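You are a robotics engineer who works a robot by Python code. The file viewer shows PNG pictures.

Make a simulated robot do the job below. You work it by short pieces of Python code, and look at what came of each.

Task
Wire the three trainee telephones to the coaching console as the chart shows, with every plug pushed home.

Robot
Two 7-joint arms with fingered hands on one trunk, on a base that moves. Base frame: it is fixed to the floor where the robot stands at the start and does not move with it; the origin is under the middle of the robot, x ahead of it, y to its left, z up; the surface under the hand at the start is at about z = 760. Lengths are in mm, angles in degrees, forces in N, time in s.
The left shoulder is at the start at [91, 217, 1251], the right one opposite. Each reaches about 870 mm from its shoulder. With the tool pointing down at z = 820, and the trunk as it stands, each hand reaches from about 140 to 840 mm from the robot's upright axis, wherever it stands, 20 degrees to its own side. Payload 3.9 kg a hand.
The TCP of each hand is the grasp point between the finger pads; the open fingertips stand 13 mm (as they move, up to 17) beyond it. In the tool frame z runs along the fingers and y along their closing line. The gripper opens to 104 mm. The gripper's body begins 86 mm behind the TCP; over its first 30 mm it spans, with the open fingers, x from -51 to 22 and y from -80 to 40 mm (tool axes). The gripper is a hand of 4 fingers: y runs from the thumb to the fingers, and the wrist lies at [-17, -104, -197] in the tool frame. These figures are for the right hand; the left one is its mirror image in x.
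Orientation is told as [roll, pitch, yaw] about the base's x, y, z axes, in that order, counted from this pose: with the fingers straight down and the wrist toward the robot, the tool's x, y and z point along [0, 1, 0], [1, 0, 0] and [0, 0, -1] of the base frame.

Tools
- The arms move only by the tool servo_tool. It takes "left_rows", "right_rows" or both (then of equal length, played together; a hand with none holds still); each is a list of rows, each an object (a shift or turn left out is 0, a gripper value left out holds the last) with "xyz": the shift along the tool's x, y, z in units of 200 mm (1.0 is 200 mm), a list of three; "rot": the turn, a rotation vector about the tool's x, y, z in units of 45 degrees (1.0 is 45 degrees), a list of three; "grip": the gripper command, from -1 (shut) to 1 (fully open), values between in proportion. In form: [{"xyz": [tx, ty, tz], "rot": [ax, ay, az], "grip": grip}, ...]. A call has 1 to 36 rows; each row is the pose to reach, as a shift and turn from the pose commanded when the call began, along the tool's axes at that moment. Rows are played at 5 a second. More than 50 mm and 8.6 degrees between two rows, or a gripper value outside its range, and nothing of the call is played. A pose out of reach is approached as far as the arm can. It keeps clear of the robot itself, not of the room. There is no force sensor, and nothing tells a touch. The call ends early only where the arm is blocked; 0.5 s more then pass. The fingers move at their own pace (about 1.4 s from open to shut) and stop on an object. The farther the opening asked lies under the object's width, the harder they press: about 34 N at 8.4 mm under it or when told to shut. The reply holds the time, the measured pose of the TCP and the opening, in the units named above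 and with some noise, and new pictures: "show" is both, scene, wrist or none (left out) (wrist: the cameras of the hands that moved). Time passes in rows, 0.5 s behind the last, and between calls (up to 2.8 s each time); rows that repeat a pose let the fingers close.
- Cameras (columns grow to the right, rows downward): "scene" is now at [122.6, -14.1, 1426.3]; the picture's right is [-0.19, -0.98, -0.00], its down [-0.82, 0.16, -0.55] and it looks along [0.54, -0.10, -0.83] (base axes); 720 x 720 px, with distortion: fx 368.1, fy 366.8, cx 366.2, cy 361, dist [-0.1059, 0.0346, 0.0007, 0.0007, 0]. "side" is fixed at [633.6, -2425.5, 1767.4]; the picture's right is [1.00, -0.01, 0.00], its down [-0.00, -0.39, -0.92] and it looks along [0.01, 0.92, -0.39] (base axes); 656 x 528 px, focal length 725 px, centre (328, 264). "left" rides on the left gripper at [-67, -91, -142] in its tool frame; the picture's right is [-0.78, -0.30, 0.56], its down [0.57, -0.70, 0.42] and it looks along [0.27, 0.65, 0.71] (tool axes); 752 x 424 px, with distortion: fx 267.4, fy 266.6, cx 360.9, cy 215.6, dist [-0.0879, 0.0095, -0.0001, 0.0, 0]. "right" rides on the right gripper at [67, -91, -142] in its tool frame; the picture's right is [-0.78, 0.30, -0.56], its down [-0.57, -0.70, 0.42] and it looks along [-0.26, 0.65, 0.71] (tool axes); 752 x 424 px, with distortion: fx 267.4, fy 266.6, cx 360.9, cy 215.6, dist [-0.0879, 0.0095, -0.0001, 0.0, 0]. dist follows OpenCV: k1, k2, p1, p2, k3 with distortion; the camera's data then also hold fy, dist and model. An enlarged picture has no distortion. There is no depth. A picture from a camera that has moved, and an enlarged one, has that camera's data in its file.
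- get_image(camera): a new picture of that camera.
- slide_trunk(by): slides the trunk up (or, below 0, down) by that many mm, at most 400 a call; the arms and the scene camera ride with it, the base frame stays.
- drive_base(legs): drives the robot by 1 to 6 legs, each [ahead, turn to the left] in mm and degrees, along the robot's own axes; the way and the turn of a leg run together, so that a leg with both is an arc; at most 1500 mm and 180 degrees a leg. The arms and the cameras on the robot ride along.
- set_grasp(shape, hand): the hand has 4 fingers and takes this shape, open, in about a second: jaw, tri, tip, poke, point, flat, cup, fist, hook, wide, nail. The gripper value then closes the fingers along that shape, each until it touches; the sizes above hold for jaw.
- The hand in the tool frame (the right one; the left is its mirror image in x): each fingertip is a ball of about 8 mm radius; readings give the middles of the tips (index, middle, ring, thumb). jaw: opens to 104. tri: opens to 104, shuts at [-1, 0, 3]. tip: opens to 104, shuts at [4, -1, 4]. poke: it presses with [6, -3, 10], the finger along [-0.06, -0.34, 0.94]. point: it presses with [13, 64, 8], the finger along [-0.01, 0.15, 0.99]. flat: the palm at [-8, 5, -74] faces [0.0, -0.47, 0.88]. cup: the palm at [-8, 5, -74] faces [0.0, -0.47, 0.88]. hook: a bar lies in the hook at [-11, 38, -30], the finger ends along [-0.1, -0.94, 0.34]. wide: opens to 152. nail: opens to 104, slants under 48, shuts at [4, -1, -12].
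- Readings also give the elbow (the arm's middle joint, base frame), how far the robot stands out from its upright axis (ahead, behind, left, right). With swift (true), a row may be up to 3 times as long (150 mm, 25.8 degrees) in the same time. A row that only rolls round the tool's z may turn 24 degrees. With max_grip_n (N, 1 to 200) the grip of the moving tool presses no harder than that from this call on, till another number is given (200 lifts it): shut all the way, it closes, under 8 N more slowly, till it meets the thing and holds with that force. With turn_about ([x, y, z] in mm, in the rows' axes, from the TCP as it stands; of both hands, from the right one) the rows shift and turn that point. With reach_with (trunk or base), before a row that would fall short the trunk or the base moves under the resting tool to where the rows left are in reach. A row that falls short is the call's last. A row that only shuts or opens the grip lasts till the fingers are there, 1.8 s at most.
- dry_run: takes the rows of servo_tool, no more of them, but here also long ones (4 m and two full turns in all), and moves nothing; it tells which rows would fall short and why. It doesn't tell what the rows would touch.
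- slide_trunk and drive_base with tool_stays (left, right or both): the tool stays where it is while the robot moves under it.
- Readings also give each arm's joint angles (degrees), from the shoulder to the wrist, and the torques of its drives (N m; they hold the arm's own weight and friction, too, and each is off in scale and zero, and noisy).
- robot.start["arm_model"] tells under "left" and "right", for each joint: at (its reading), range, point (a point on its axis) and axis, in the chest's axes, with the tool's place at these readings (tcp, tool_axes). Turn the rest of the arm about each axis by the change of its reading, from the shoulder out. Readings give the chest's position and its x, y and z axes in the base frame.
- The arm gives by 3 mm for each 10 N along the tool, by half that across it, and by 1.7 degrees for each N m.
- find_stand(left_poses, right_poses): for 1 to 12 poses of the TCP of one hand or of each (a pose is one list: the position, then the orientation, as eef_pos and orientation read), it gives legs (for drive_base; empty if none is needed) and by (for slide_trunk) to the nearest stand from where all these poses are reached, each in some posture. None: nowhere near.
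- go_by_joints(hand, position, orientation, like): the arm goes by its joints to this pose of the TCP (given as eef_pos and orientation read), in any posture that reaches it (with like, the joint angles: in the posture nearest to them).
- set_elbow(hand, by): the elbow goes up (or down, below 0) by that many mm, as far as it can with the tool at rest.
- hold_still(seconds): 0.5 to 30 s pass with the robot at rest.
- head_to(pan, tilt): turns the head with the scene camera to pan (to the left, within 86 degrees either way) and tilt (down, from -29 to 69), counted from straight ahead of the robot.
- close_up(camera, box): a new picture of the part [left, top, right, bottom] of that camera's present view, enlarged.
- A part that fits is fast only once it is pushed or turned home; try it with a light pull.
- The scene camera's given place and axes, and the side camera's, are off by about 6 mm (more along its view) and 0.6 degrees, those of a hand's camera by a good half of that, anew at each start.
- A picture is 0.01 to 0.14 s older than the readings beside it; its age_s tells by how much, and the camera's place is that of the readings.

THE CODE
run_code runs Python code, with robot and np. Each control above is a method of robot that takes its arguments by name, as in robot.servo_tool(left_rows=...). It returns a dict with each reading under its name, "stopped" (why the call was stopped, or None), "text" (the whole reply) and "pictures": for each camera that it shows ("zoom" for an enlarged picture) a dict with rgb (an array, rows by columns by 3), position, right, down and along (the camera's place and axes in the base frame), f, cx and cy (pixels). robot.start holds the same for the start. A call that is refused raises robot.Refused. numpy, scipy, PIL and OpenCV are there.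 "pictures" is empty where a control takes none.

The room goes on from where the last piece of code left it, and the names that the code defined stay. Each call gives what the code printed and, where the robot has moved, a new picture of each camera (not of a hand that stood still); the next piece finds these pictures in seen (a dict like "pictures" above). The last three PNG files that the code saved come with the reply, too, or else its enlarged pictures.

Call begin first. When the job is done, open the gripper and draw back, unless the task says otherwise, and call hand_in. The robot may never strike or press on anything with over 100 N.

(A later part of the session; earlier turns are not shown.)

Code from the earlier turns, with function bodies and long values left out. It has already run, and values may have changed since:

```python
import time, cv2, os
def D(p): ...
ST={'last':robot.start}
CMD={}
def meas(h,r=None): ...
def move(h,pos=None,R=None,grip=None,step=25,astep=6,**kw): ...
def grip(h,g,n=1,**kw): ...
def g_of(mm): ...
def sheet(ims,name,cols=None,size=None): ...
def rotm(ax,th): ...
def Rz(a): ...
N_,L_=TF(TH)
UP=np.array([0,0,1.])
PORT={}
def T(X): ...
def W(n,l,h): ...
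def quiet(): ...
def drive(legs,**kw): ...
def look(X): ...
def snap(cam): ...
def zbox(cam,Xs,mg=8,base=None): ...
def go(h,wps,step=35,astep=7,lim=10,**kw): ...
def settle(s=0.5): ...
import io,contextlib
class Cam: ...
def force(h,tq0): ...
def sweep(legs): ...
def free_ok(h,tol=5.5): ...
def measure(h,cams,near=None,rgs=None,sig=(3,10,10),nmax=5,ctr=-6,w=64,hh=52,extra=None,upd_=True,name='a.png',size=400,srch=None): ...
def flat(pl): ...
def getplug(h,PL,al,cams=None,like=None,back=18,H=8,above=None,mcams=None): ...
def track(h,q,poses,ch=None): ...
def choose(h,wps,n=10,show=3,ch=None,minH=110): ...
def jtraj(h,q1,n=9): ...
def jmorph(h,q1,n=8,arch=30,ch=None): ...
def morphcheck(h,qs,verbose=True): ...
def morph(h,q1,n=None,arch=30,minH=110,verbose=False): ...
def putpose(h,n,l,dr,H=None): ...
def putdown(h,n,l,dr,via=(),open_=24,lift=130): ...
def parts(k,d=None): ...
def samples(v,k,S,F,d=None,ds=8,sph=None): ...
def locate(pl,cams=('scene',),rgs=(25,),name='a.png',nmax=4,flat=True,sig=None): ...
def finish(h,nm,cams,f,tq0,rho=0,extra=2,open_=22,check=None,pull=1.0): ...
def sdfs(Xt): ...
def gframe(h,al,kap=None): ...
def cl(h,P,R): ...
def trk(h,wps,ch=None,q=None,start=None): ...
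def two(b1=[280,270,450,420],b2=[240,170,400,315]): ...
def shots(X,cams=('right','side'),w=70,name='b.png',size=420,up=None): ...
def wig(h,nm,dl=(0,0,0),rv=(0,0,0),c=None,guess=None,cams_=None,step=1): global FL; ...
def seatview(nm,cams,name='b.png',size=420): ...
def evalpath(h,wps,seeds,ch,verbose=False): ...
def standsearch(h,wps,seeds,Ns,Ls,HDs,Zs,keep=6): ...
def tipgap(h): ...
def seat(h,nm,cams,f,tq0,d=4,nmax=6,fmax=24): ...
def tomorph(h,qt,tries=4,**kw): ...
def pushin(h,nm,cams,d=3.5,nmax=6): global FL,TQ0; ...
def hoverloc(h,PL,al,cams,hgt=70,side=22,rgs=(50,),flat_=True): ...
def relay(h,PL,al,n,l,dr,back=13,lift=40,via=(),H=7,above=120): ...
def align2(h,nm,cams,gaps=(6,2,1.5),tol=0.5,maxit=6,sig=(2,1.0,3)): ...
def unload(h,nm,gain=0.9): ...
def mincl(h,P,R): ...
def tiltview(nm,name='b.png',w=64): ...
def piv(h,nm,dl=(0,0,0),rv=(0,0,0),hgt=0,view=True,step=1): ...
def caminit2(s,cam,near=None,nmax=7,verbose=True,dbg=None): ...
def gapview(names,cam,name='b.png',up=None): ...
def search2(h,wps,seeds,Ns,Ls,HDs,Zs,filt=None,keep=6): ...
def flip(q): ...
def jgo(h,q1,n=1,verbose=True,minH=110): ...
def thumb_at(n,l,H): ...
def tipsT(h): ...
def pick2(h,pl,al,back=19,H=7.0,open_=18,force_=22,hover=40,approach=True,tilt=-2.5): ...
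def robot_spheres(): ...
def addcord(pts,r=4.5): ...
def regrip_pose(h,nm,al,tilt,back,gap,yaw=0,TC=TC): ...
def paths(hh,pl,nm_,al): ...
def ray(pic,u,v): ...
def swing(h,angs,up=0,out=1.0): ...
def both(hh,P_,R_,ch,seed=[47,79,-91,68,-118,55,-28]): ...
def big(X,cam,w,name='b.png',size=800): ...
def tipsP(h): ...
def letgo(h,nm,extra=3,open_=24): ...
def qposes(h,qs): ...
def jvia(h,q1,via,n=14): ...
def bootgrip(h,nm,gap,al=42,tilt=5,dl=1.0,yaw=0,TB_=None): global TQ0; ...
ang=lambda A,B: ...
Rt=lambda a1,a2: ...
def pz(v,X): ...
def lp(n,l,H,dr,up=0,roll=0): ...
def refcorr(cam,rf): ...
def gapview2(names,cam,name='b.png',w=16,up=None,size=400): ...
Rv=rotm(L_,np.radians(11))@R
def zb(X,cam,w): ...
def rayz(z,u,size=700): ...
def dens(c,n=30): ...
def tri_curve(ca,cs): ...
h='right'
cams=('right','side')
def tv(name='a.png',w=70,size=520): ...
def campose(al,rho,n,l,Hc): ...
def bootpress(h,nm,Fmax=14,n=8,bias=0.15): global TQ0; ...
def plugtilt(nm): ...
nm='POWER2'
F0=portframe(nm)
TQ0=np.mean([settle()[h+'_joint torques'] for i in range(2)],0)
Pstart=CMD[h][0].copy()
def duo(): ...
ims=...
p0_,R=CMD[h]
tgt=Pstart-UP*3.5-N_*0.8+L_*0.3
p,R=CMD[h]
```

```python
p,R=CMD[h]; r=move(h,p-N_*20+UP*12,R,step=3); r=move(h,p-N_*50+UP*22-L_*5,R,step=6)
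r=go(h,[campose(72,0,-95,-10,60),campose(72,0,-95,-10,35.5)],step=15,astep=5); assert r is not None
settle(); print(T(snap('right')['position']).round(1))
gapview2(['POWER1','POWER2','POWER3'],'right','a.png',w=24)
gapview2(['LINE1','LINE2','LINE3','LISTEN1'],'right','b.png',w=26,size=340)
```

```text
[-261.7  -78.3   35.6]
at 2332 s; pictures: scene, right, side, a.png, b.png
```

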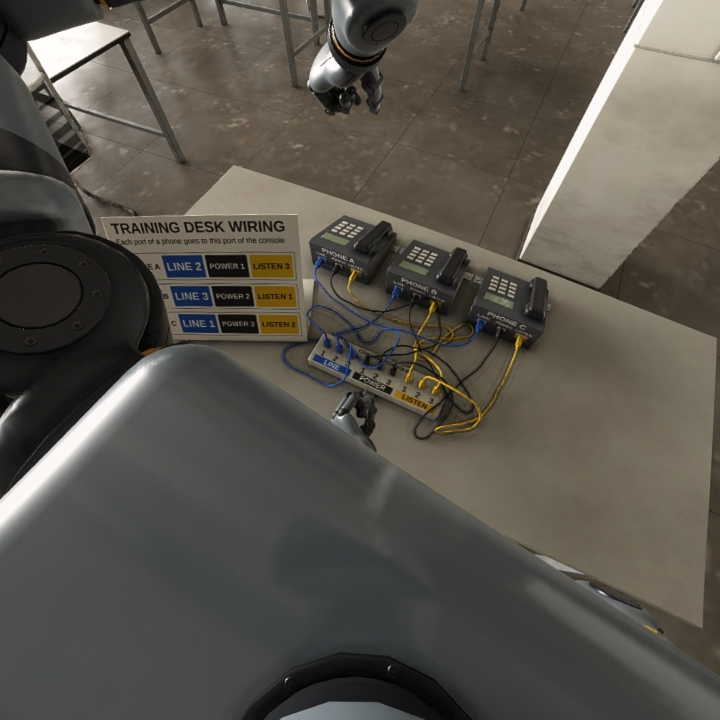

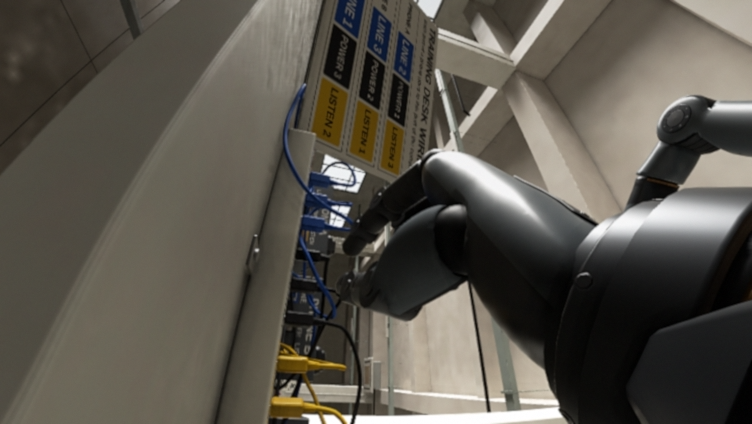

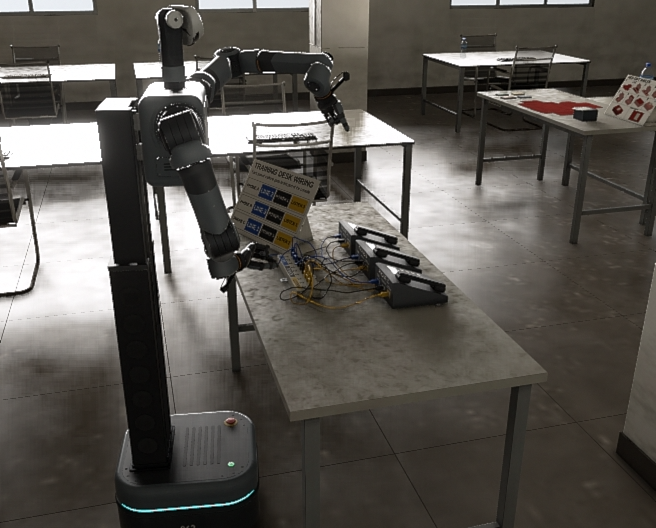

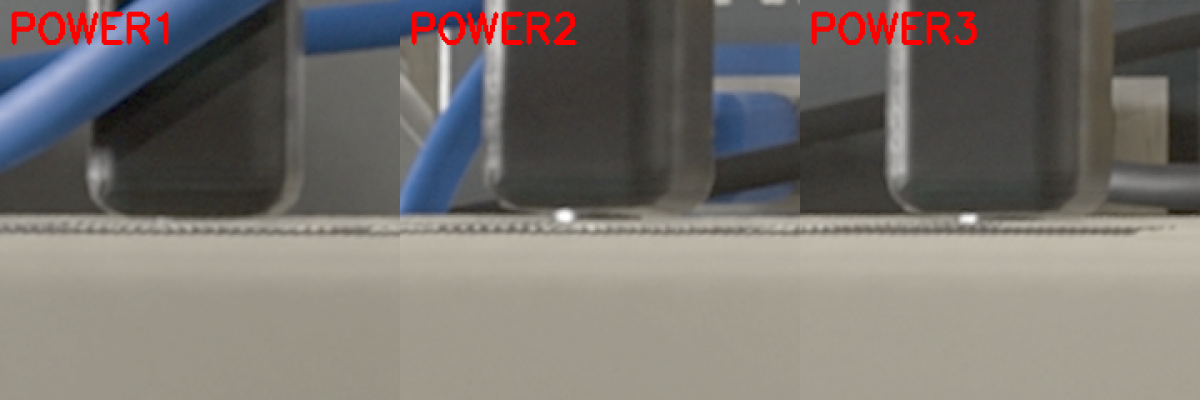

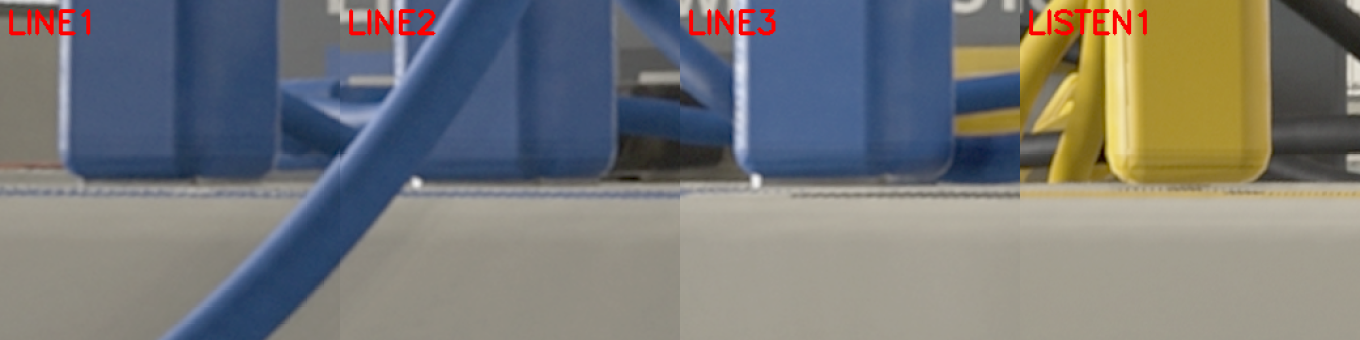

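```python
p,R=CMD['right']
w=[(p+UP*70,R),(W(-60,-160,190),Rz(-15)@R),(W(-20,-330,210),Rz(-35)@R),(W(-50,-480,240),Rz(-55)@R)]
trk('right',w)
r=go('right',w[:1],step=20); assert r is not None
q1=np.array([68,85,-105,108,135,35,-105.]); qs=jvia('right',q1,[W(-70,-200,230),W(-20,-420,280)],n=10); print(morphcheck('right',qs))
wl=[(W(171,70,330),Rv),(W(171,70,210),Rv)]
trk('left',wl); print([cl('left',*x) for x in wl]); quiet()
```

```text
[-95. -10. 146.] q [  18.   18.  -93.  100.  105.   53. -147.] m 25 clr 102 body 50 other 292
[ -60. -160.  190.] q [  17.   38.  -86.  120.  109.   61. -149.] m 23 clr 151 body 30 other 309
[ -20. -330.  210.] q [  14.   55.  -75.  127.  116.   70. -142.] m 17 clr 184 body 31 other 312
[ -50. -480.  240.] q [   8.   71.  -66.  134.  124.   82. -135.] m 10 clr 201 body 53 other 312
[  23.   32.  -93.  115.  108.   51. -143.] [-86. -74. 173.] [-68. -20.  85.] [ 91. 293.  40.  78.]
[  27.   47.  -93.  126.  111.   49. -139.] [ -78. -136.  201.] [-66. -20.  85.] [117. 303.  28. 109.]
[  33.   61.  -94.  136.  114.   48. -134.] [ -70. -198.  229.] [-65. -19.  84.] [146. 310.  23. 142.]
[  38.   73.  -95.  140.  117.   46. -130.] [ -53. -269.  241.] [-64. -14.  81.] [174. 310.  23. 177.]
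[  44.   84.  -97.  140.  120.   44. -126.] [ -28. -358.  246.] [-64.  -8.  75.] [199. 310.  45. 198.]
[  49.   93.  -99.  140.  123.   43. -122.] [ -12. -432.  264.] [-64.  -5.  69.] [213. 309.  89. 213.]
[  55.   95. -101.  139.  126.   41. -118.] [   7. -453.  280.] [-63.  -7.  66.] [236. 309. 128. 236.]
[  60.   94. -102.  130.  129.   39. -113.] [  51. -507.  281.] [-64.  -7.  61.] [250. 308. 150. 250.]
[  64.   90. -103.  120.  132.   37. -109.] [  95. -560.  281.] [-64.  -7.  56.] [250. 308. 202. 250.]
[  68.   85. -105.  108.  135.   35. -105.] [ 138. -613.  281.] [-64.  -7.  51.] [249. 307. 256. 249.]
[ 91. 293.  23.  78.]
[171.  70. 330.] q [  73.   63.  -78.   89. -115.  102.  -17.] m 13 clr 308 body 254 other 275
[171.  70. 210.] q [  65.   54.  -82.   79. -122.   92.  -14.] m 16 clr 235 body 242 other 224
[{}, {}]
at 2333 s; pictures: scene, right, side, n.png
```

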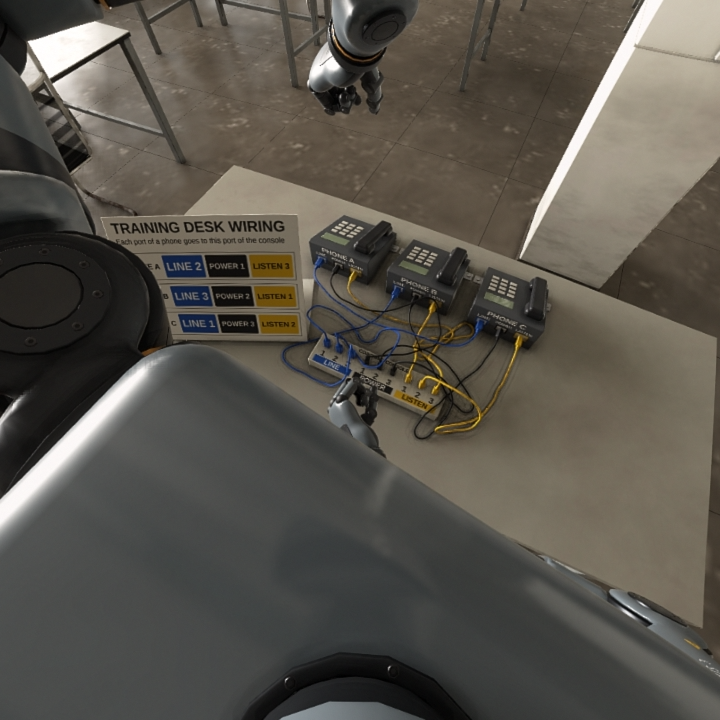

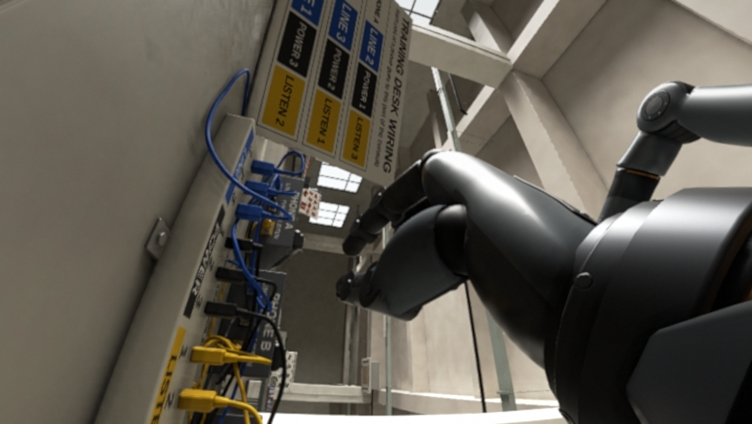

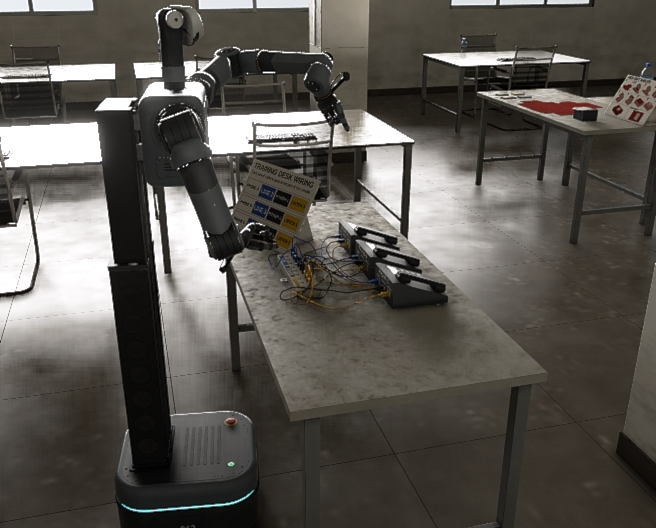

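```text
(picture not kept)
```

```python
qs=jvia('right',q1,[W(-20,-70,205),W(50,-270,235),W(100,-470,265)],n=10); w_=morphcheck('right',qs,verbose=False); print(w_)
assert w_.min()>45
r=go('right',qposes('right',qs)); assert r is not None
h='left'
r=go(h,wl); assert r is not None
settle(); cp=T(snap('left')['position']); p,R=CMD[h]; r=go(h,[(p+N_*(214-cp[0]),R)],step=6); settle(); print(T(snap('left')['position']).round(1))
gapview2(['ALINE','APOWER','ALISTEN'],'left','a.png',w=24)
gapview2(['BLINE','BPOWER','BLISTEN'],'left','b.png',w=24)
```

```text
[ 91. 293.  50.  78.]
[214.3   3.1 375.8]
at 2341 s; pictures: scene, right, left, side, a.png, b.png
```

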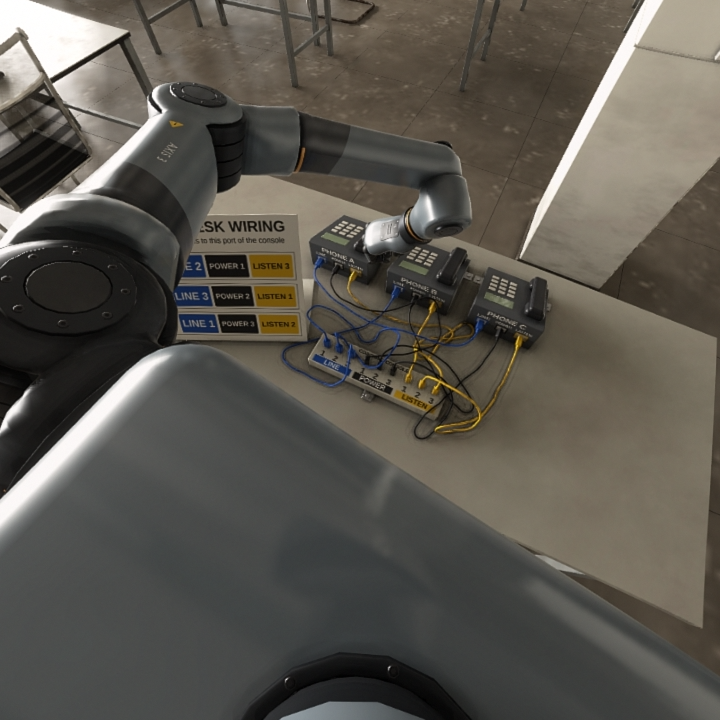

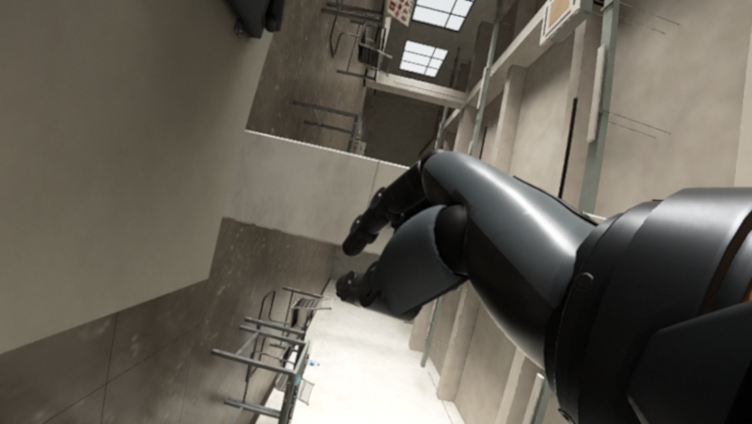

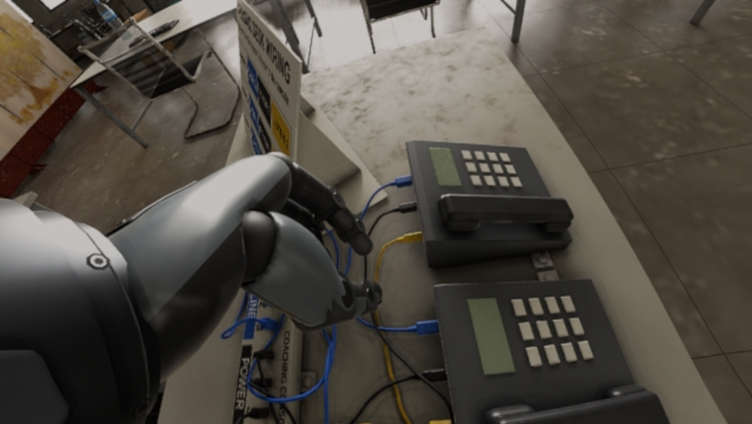

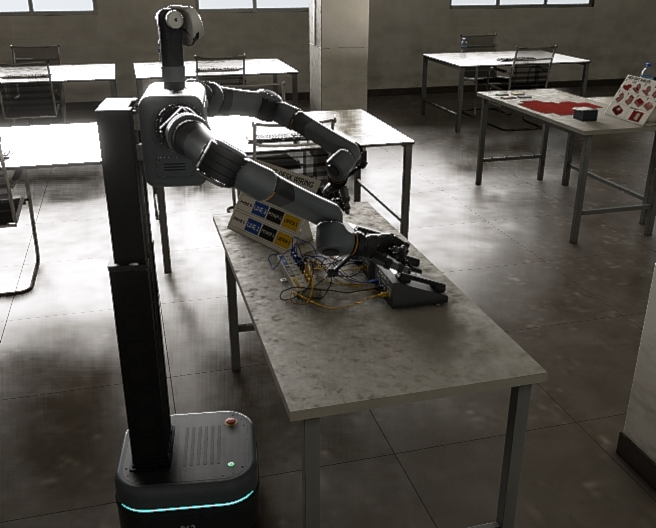

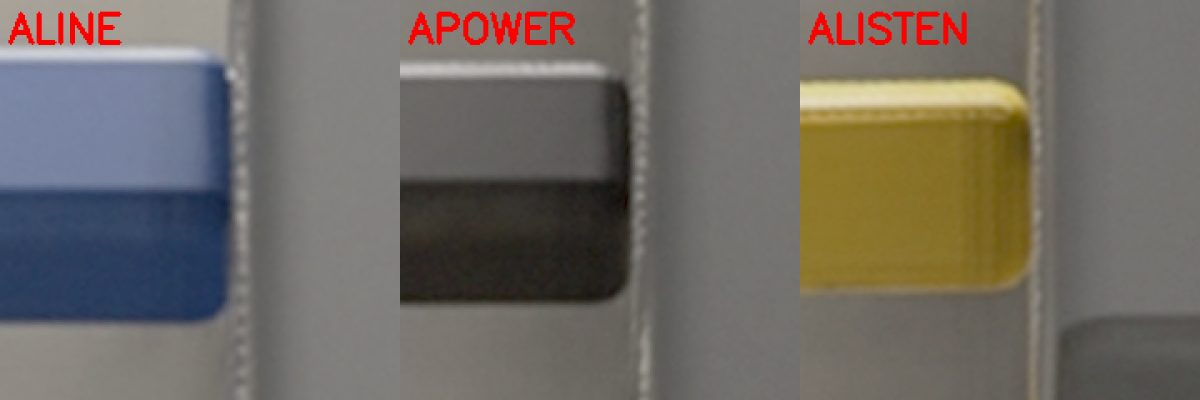

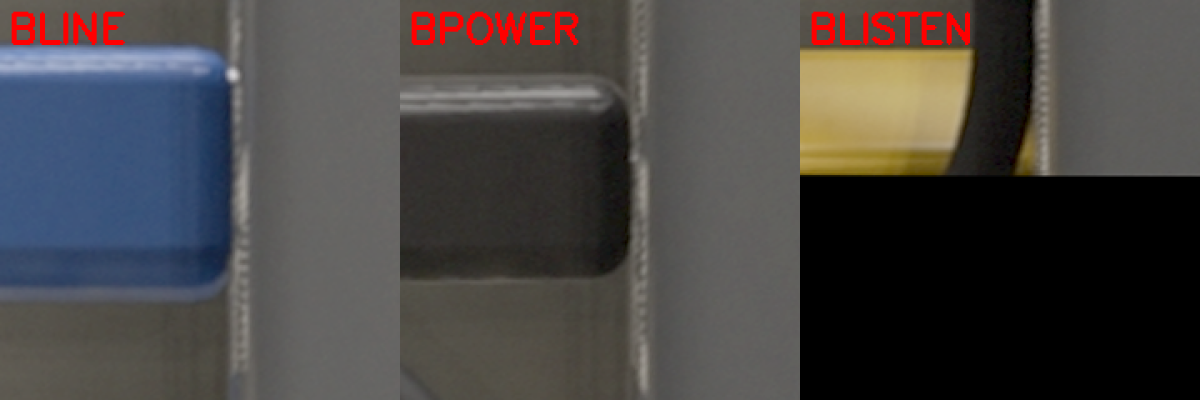

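```python
wl=[(W(171,-100,215),Rv),(W(171,-240,205),Rv)]
trk(h,wl); r=go(h,wl); assert r is not None
settle(); cp=T(snap('left')['position']); p,R=CMD[h]; r=go(h,[(p+N_*(214-cp[0]),R)],step=6); settle(); print(T(snap('left')['position']).round(1))
gapview2(['BLISTEN','CLINE','CPOWER','CLISTEN'],'left','a.png',w=24,size=340)
```

```text
[ 171. -100.  215.] q [  70.   26.  -79.   60. -122.  100.   -9.] m 15 clr 244 body 196 other 290
[ 171. -240.  205.] q [  79.  -15.  -67.    3. -134.   92.  -23.] m -12 clr 244 body 124 other 155
DRY: 10 left hand would fall short: row 10 (row 10: joint 4 at its end (1 is at the shoulder); short by 13.0 mm and 0.0 degrees; the last pose is in reach with the trunk moved by -50.0 mm; with reach_with the robot looks for a place from which the rows are in reach)
Traceback (most recent call last):
  File "code408", line 2, in <module>
    trk(h,wl); r=go(h,wl); assert r is not None
                                  ^^^^^^^^^^^^^
AssertionError
at 2341 s; pictures: scene, side
```

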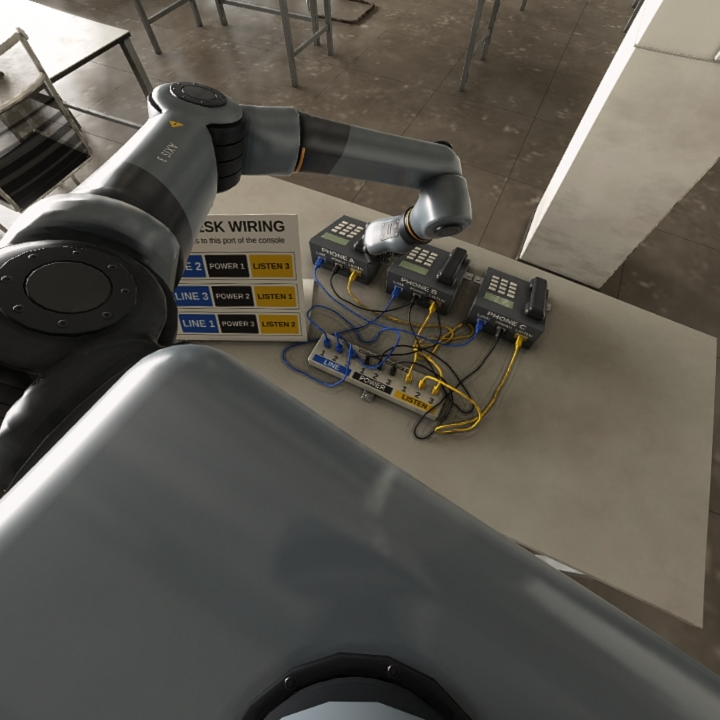

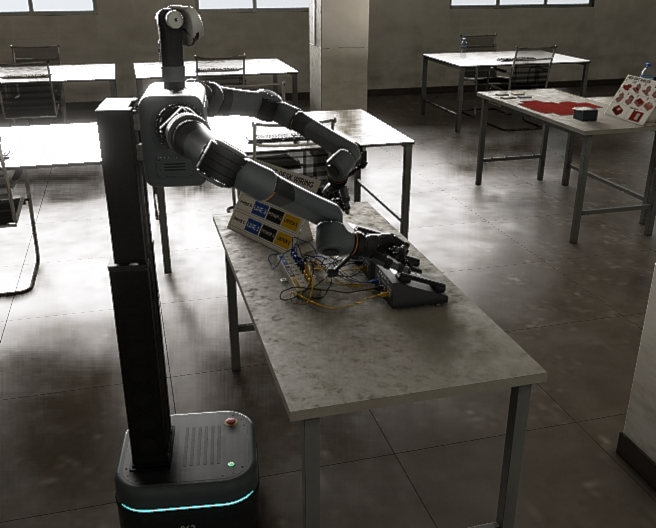

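```python
Rv2=rotm(N_,np.radians(-28))@Rv
wl=[(W(171,-60,215),rotm(N_,np.radians(-14))@Rv),(W(171,-190,210),Rv2)]
trk(h,wl); r=go(h,wl); assert r is not None
settle(); cp=T(snap('left')['position']); p,R=CMD[h]; r=go(h,[(p+N_*(214-cp[0]),R)],step=6); settle(); print(T(snap('left')['position']).round(1))
gapview2(['BLISTEN','CLINE','CPOWER','CLISTEN'],'left','a.png',w=24,size=340)
```

```text
[171. -60. 215.] q [  65.   43.  -75.   75. -117.   89.  -10.] m 23 clr 240 body 224 other 311
[ 171. -190.  210.] q [  65.   29.  -70.   64. -114.   81.   -9.] m 27 clr 261 body 197 other 299
[ 213.5 -172.1  383.9]
at 2345 s; pictures: scene, left, side, a.png
```

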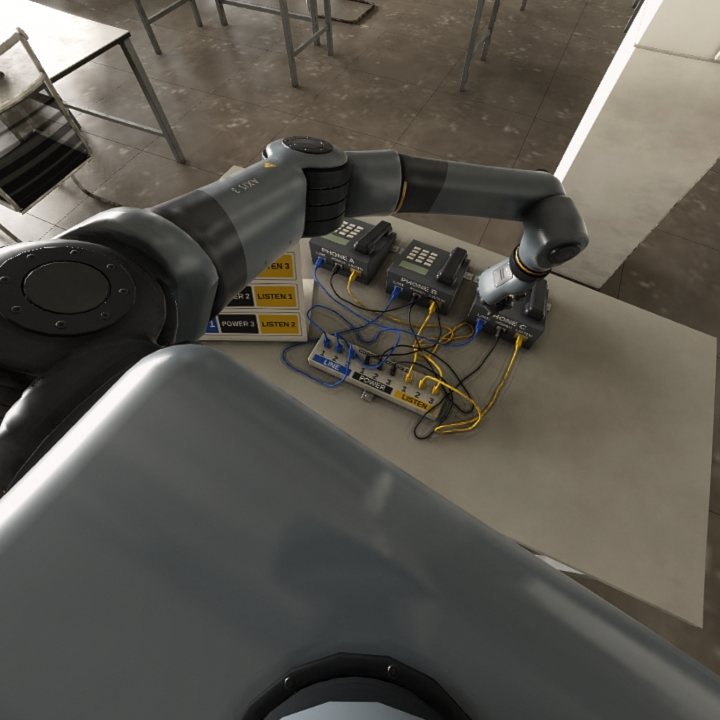

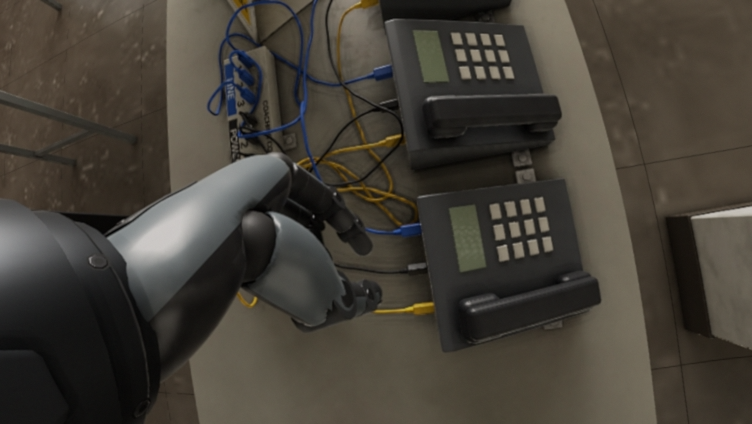

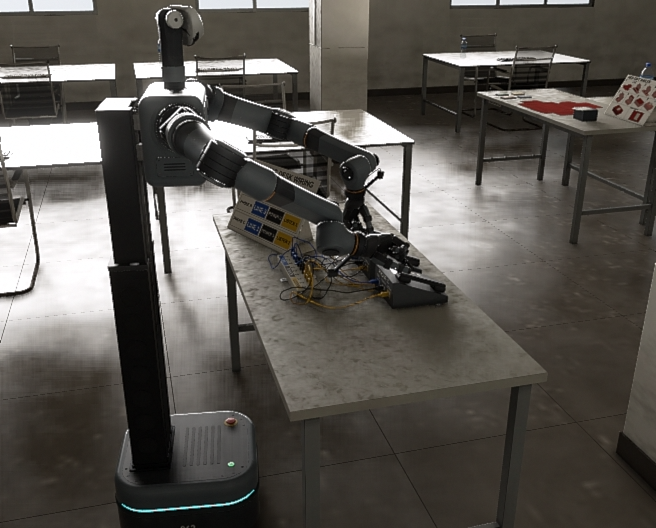

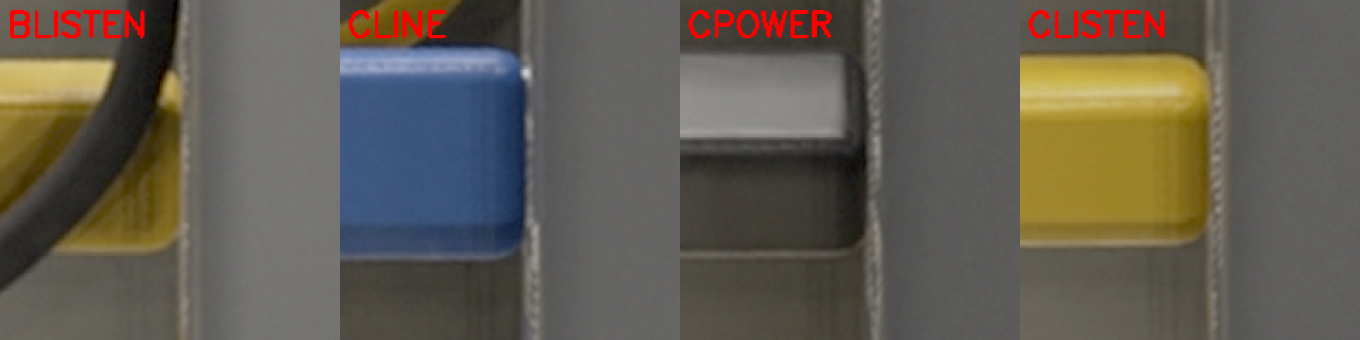

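```python
qs=jmorph('left',np.array([103,86,-109,105,-113,74,-32.]),n=8,arch=40); w_=morphcheck('left',qs,verbose=False); print(w_); assert w_.min()>60
r=go('left',qposes('left',qs)); assert r is not None
look(W(110,0,0))
z=zbox('scene',[W(n,l,H) for n in (-120,250) for l in (300,-300) for H in (0,)],0)
def bright(z): return (255*(z['rgb']/255.)**0.7).astype(np.uint8)
zl=zbox('scene',[W(n,l,H) for n in (-110,250) for l in (300,-30) for H in (0,60)],0)
zr=zbox('scene',[W(n,l,H) for n in (-110,250) for l in (70,-290) for H in (0,60)],0)
sheet([bright(zl)],'a.png',size=900); sheet([bright(zr)],'b.png',size=900)
zc=zbox('scene',[W(0,197,0),W(137,254,266),W(-38,636,266),W(-170,580,0)],5); sheet([bright(zc)],'c.png',size=500)
```

```text
[112. 299. 196. 193.]
at 2350 s; pictures: scene, left, side, a.png, b.png, c.png
```

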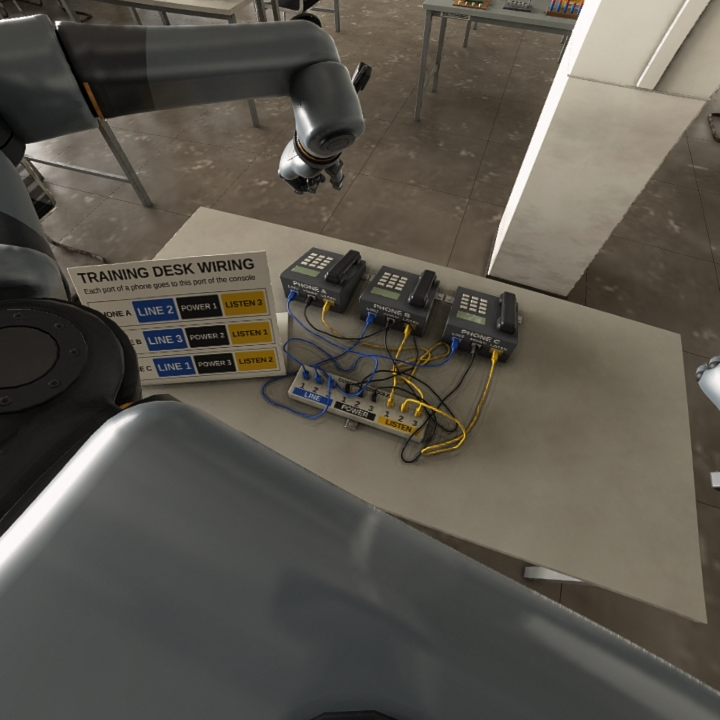

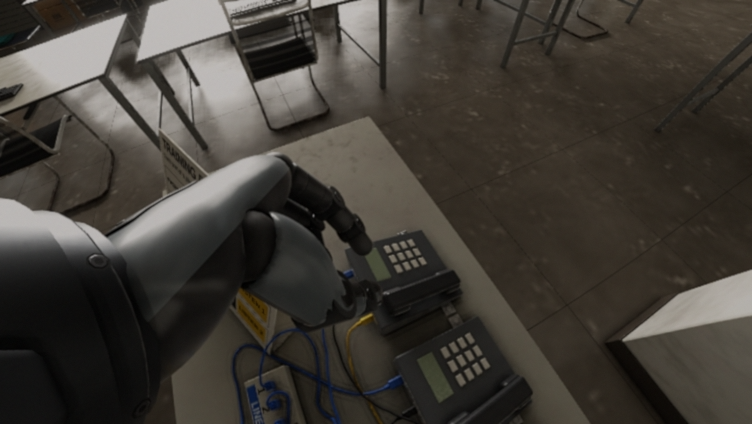

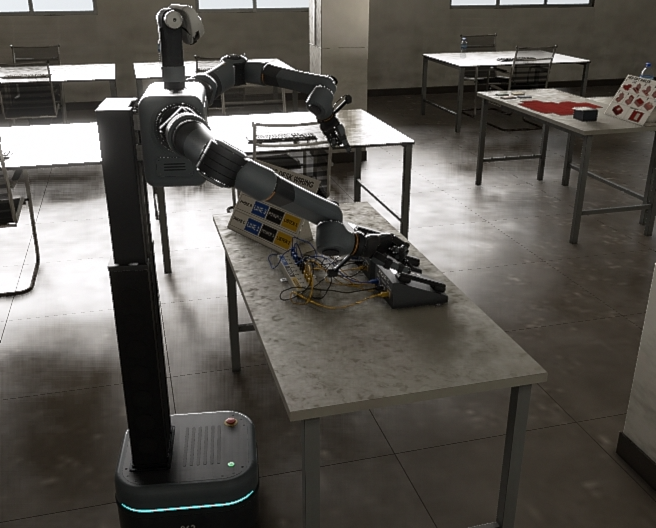

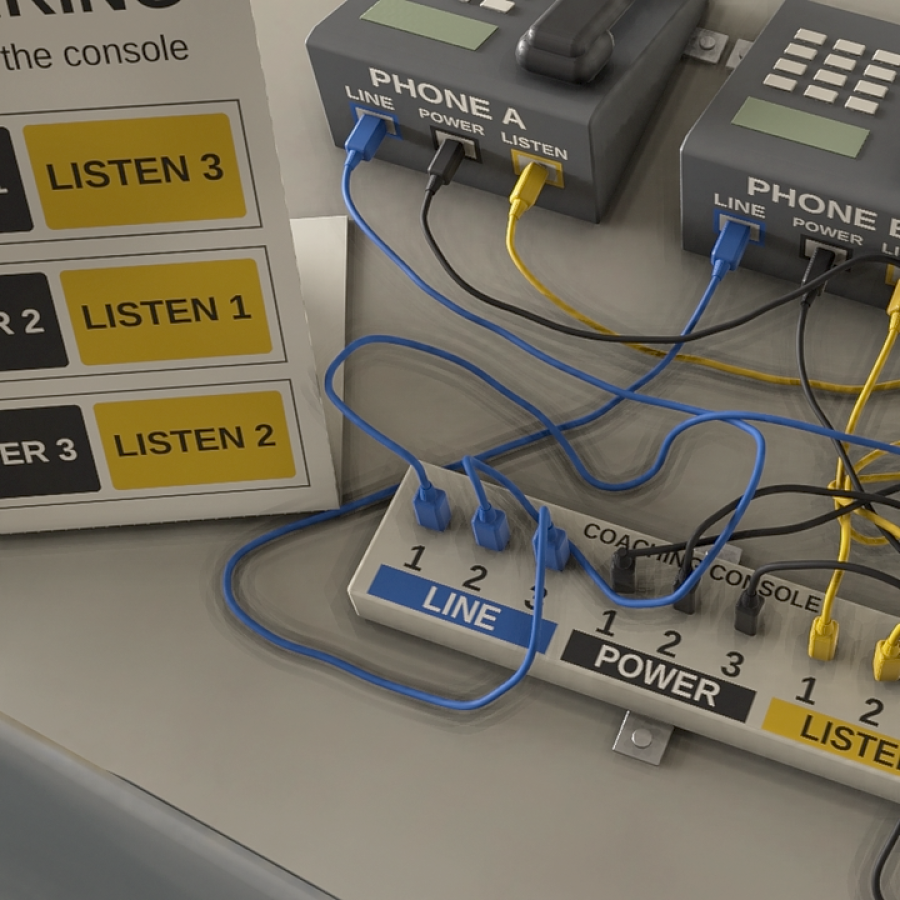

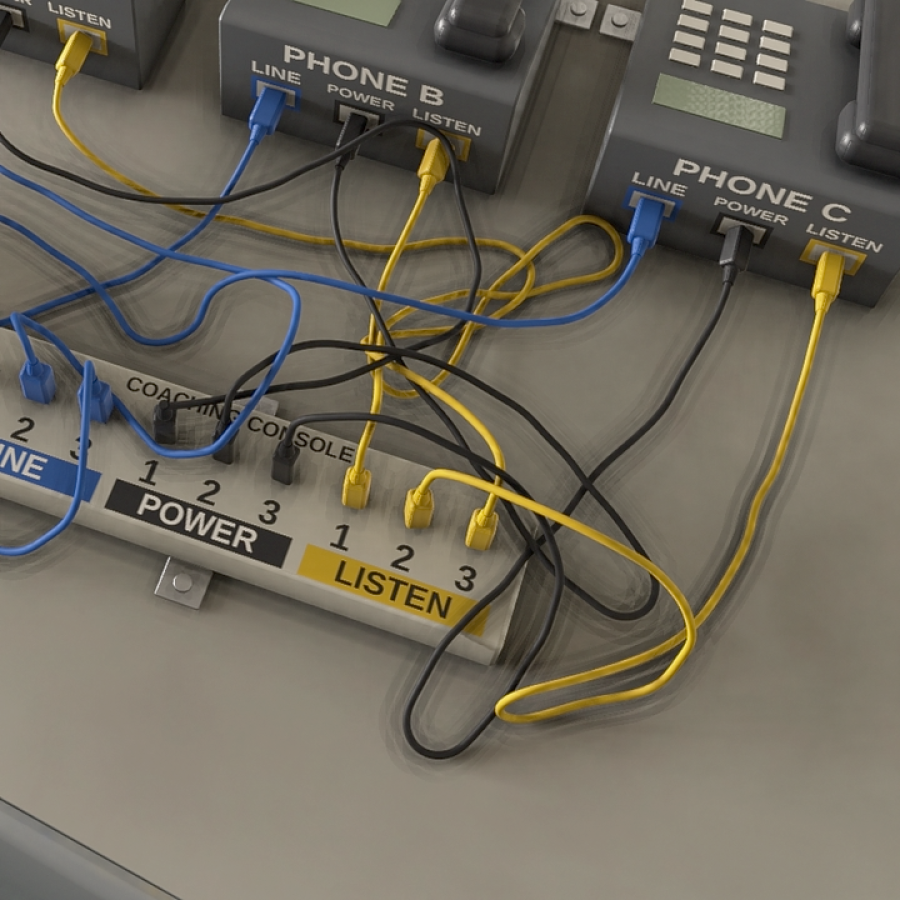

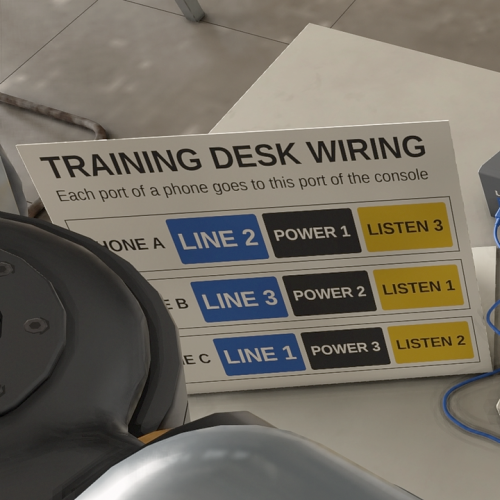

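```python
z1=zbox('scene',[W(n,l,H) for n in (30,220) for l in (-30,-170) for H in (0,60)],0); sheet([bright(z1)],'a.png',size=950)
p,R=CMD['right']; w=[(p+UP*120-L_*40,R)]; trk('right',w); r=go('right',w)
z2=zbox('side',[W(n,l,H) for n in (20,220) for l in (-40,-150) for H in (0,90)],0); sheet([bright(z2)],'b.png',size=800)
```

```text
[ 138. -653.  401.] q [  54.  102.  -73.  111.  158.   13. -125.] m 6 clr 336 body 290 other 309
at 2351 s; pictures: scene, right, side, a.png, b.png
```

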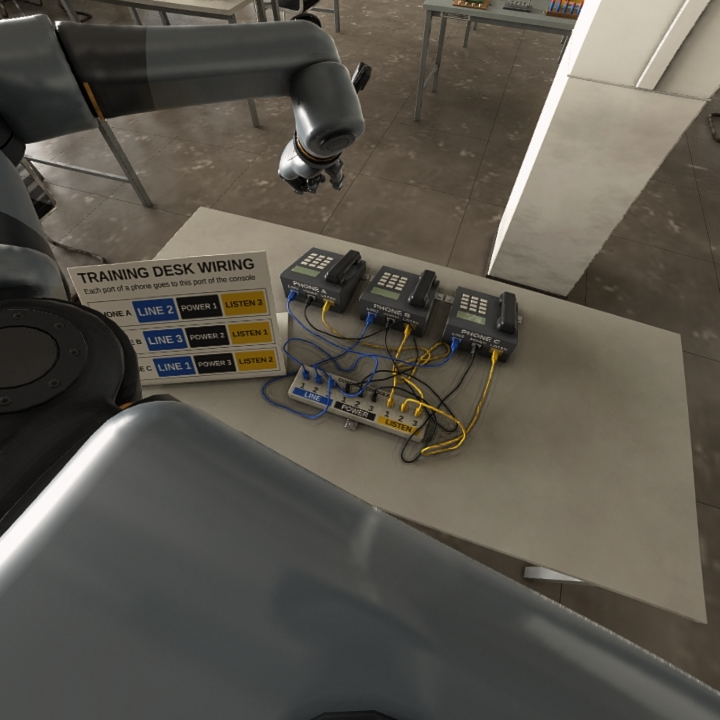

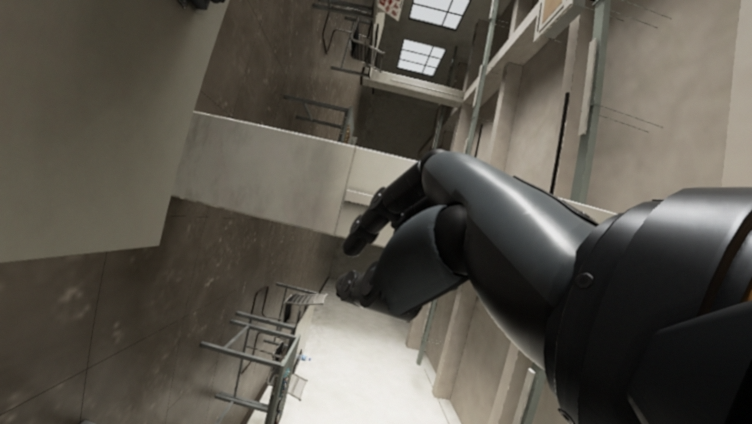

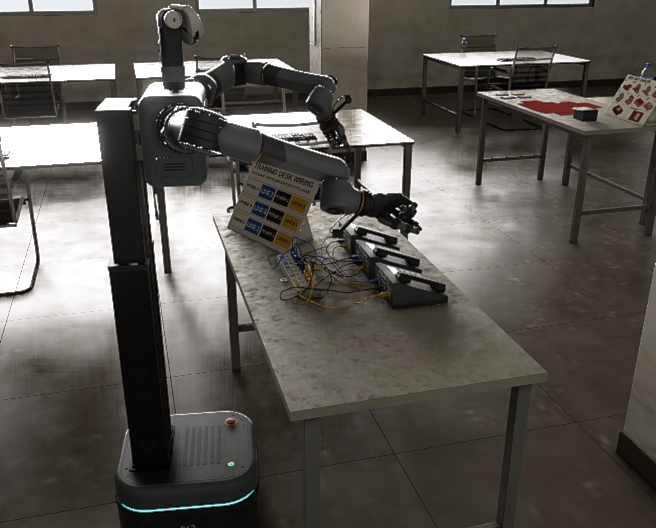

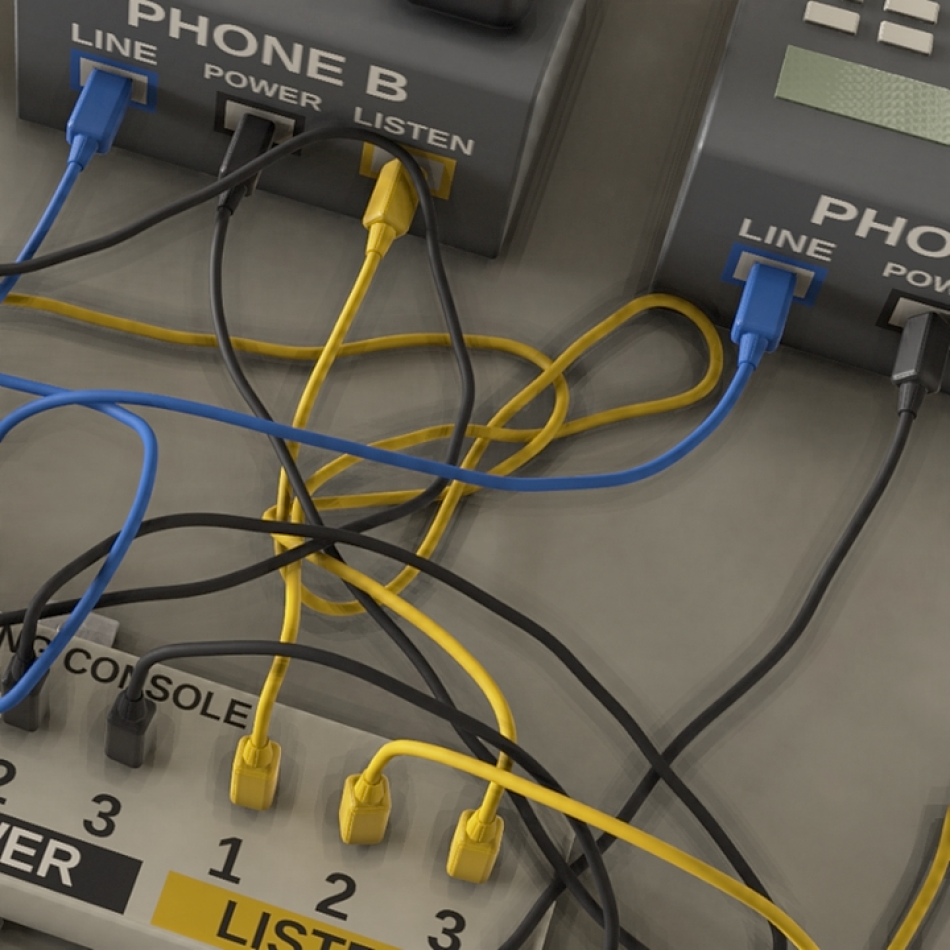

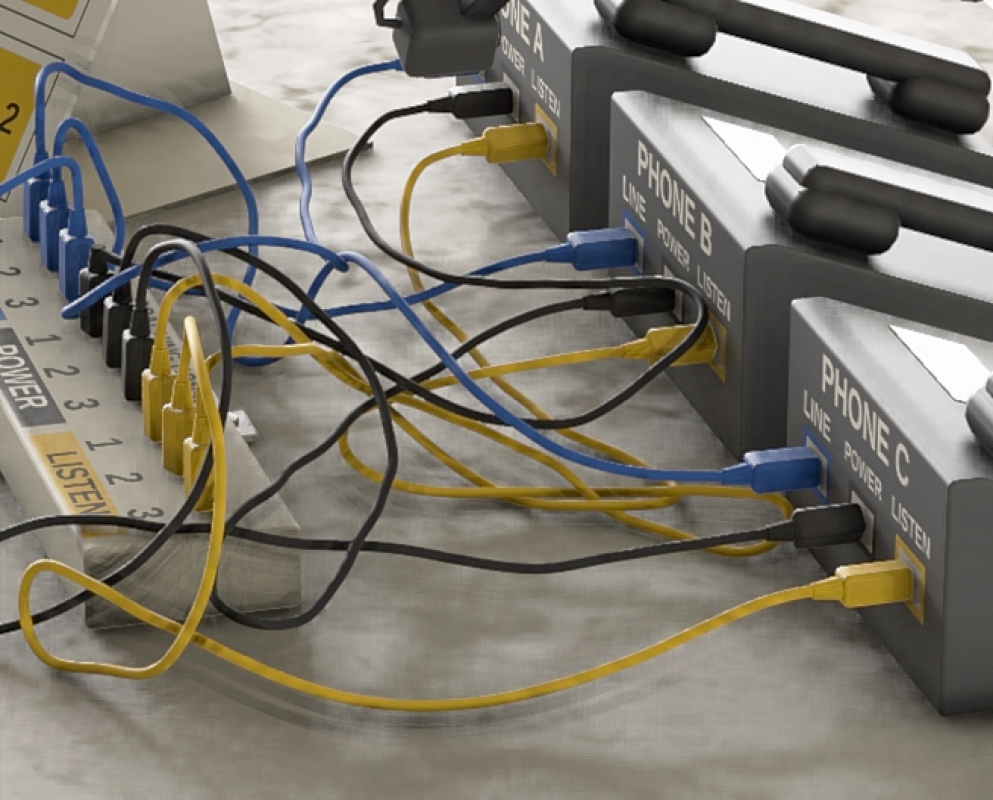

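```python
for hh in ('left','right'): grip(hh,1,2,max_grip_n=200)
print(sweep([[-280,0]]))
r=drive([[-280,0]]); print(r.get('stopped'))
robot.hold_still(seconds=5); settle()
look(W(110,50,0))
print(T(meas('left')[0]).round(),T(meas('right')[0]).round(),ST['last']['left_finger_gap'],ST['last']['right_finger_gap'])
z=zbox('scene',[W(n,l,H) for n in (-130,430) for l in (330,-330) for H in (0,60)],0); sheet([bright(z)],'a.png',size=950)
z=zbox('side',[W(n,l,H) for n in (-130,430) for l in (640,-330) for H in (0,270)],0); sheet([bright(z)],'b.png',size=750)
```

```text
(np.float64(162.96225029767942), 'chart')
stand [-713. -100.] -7.7 z 1361.8
None
[-81. 176. 407.] [-133. -612.  398.] 94.2 102.4
at 2373 s; pictures: scene, right, left, side, a.png, b.png
```

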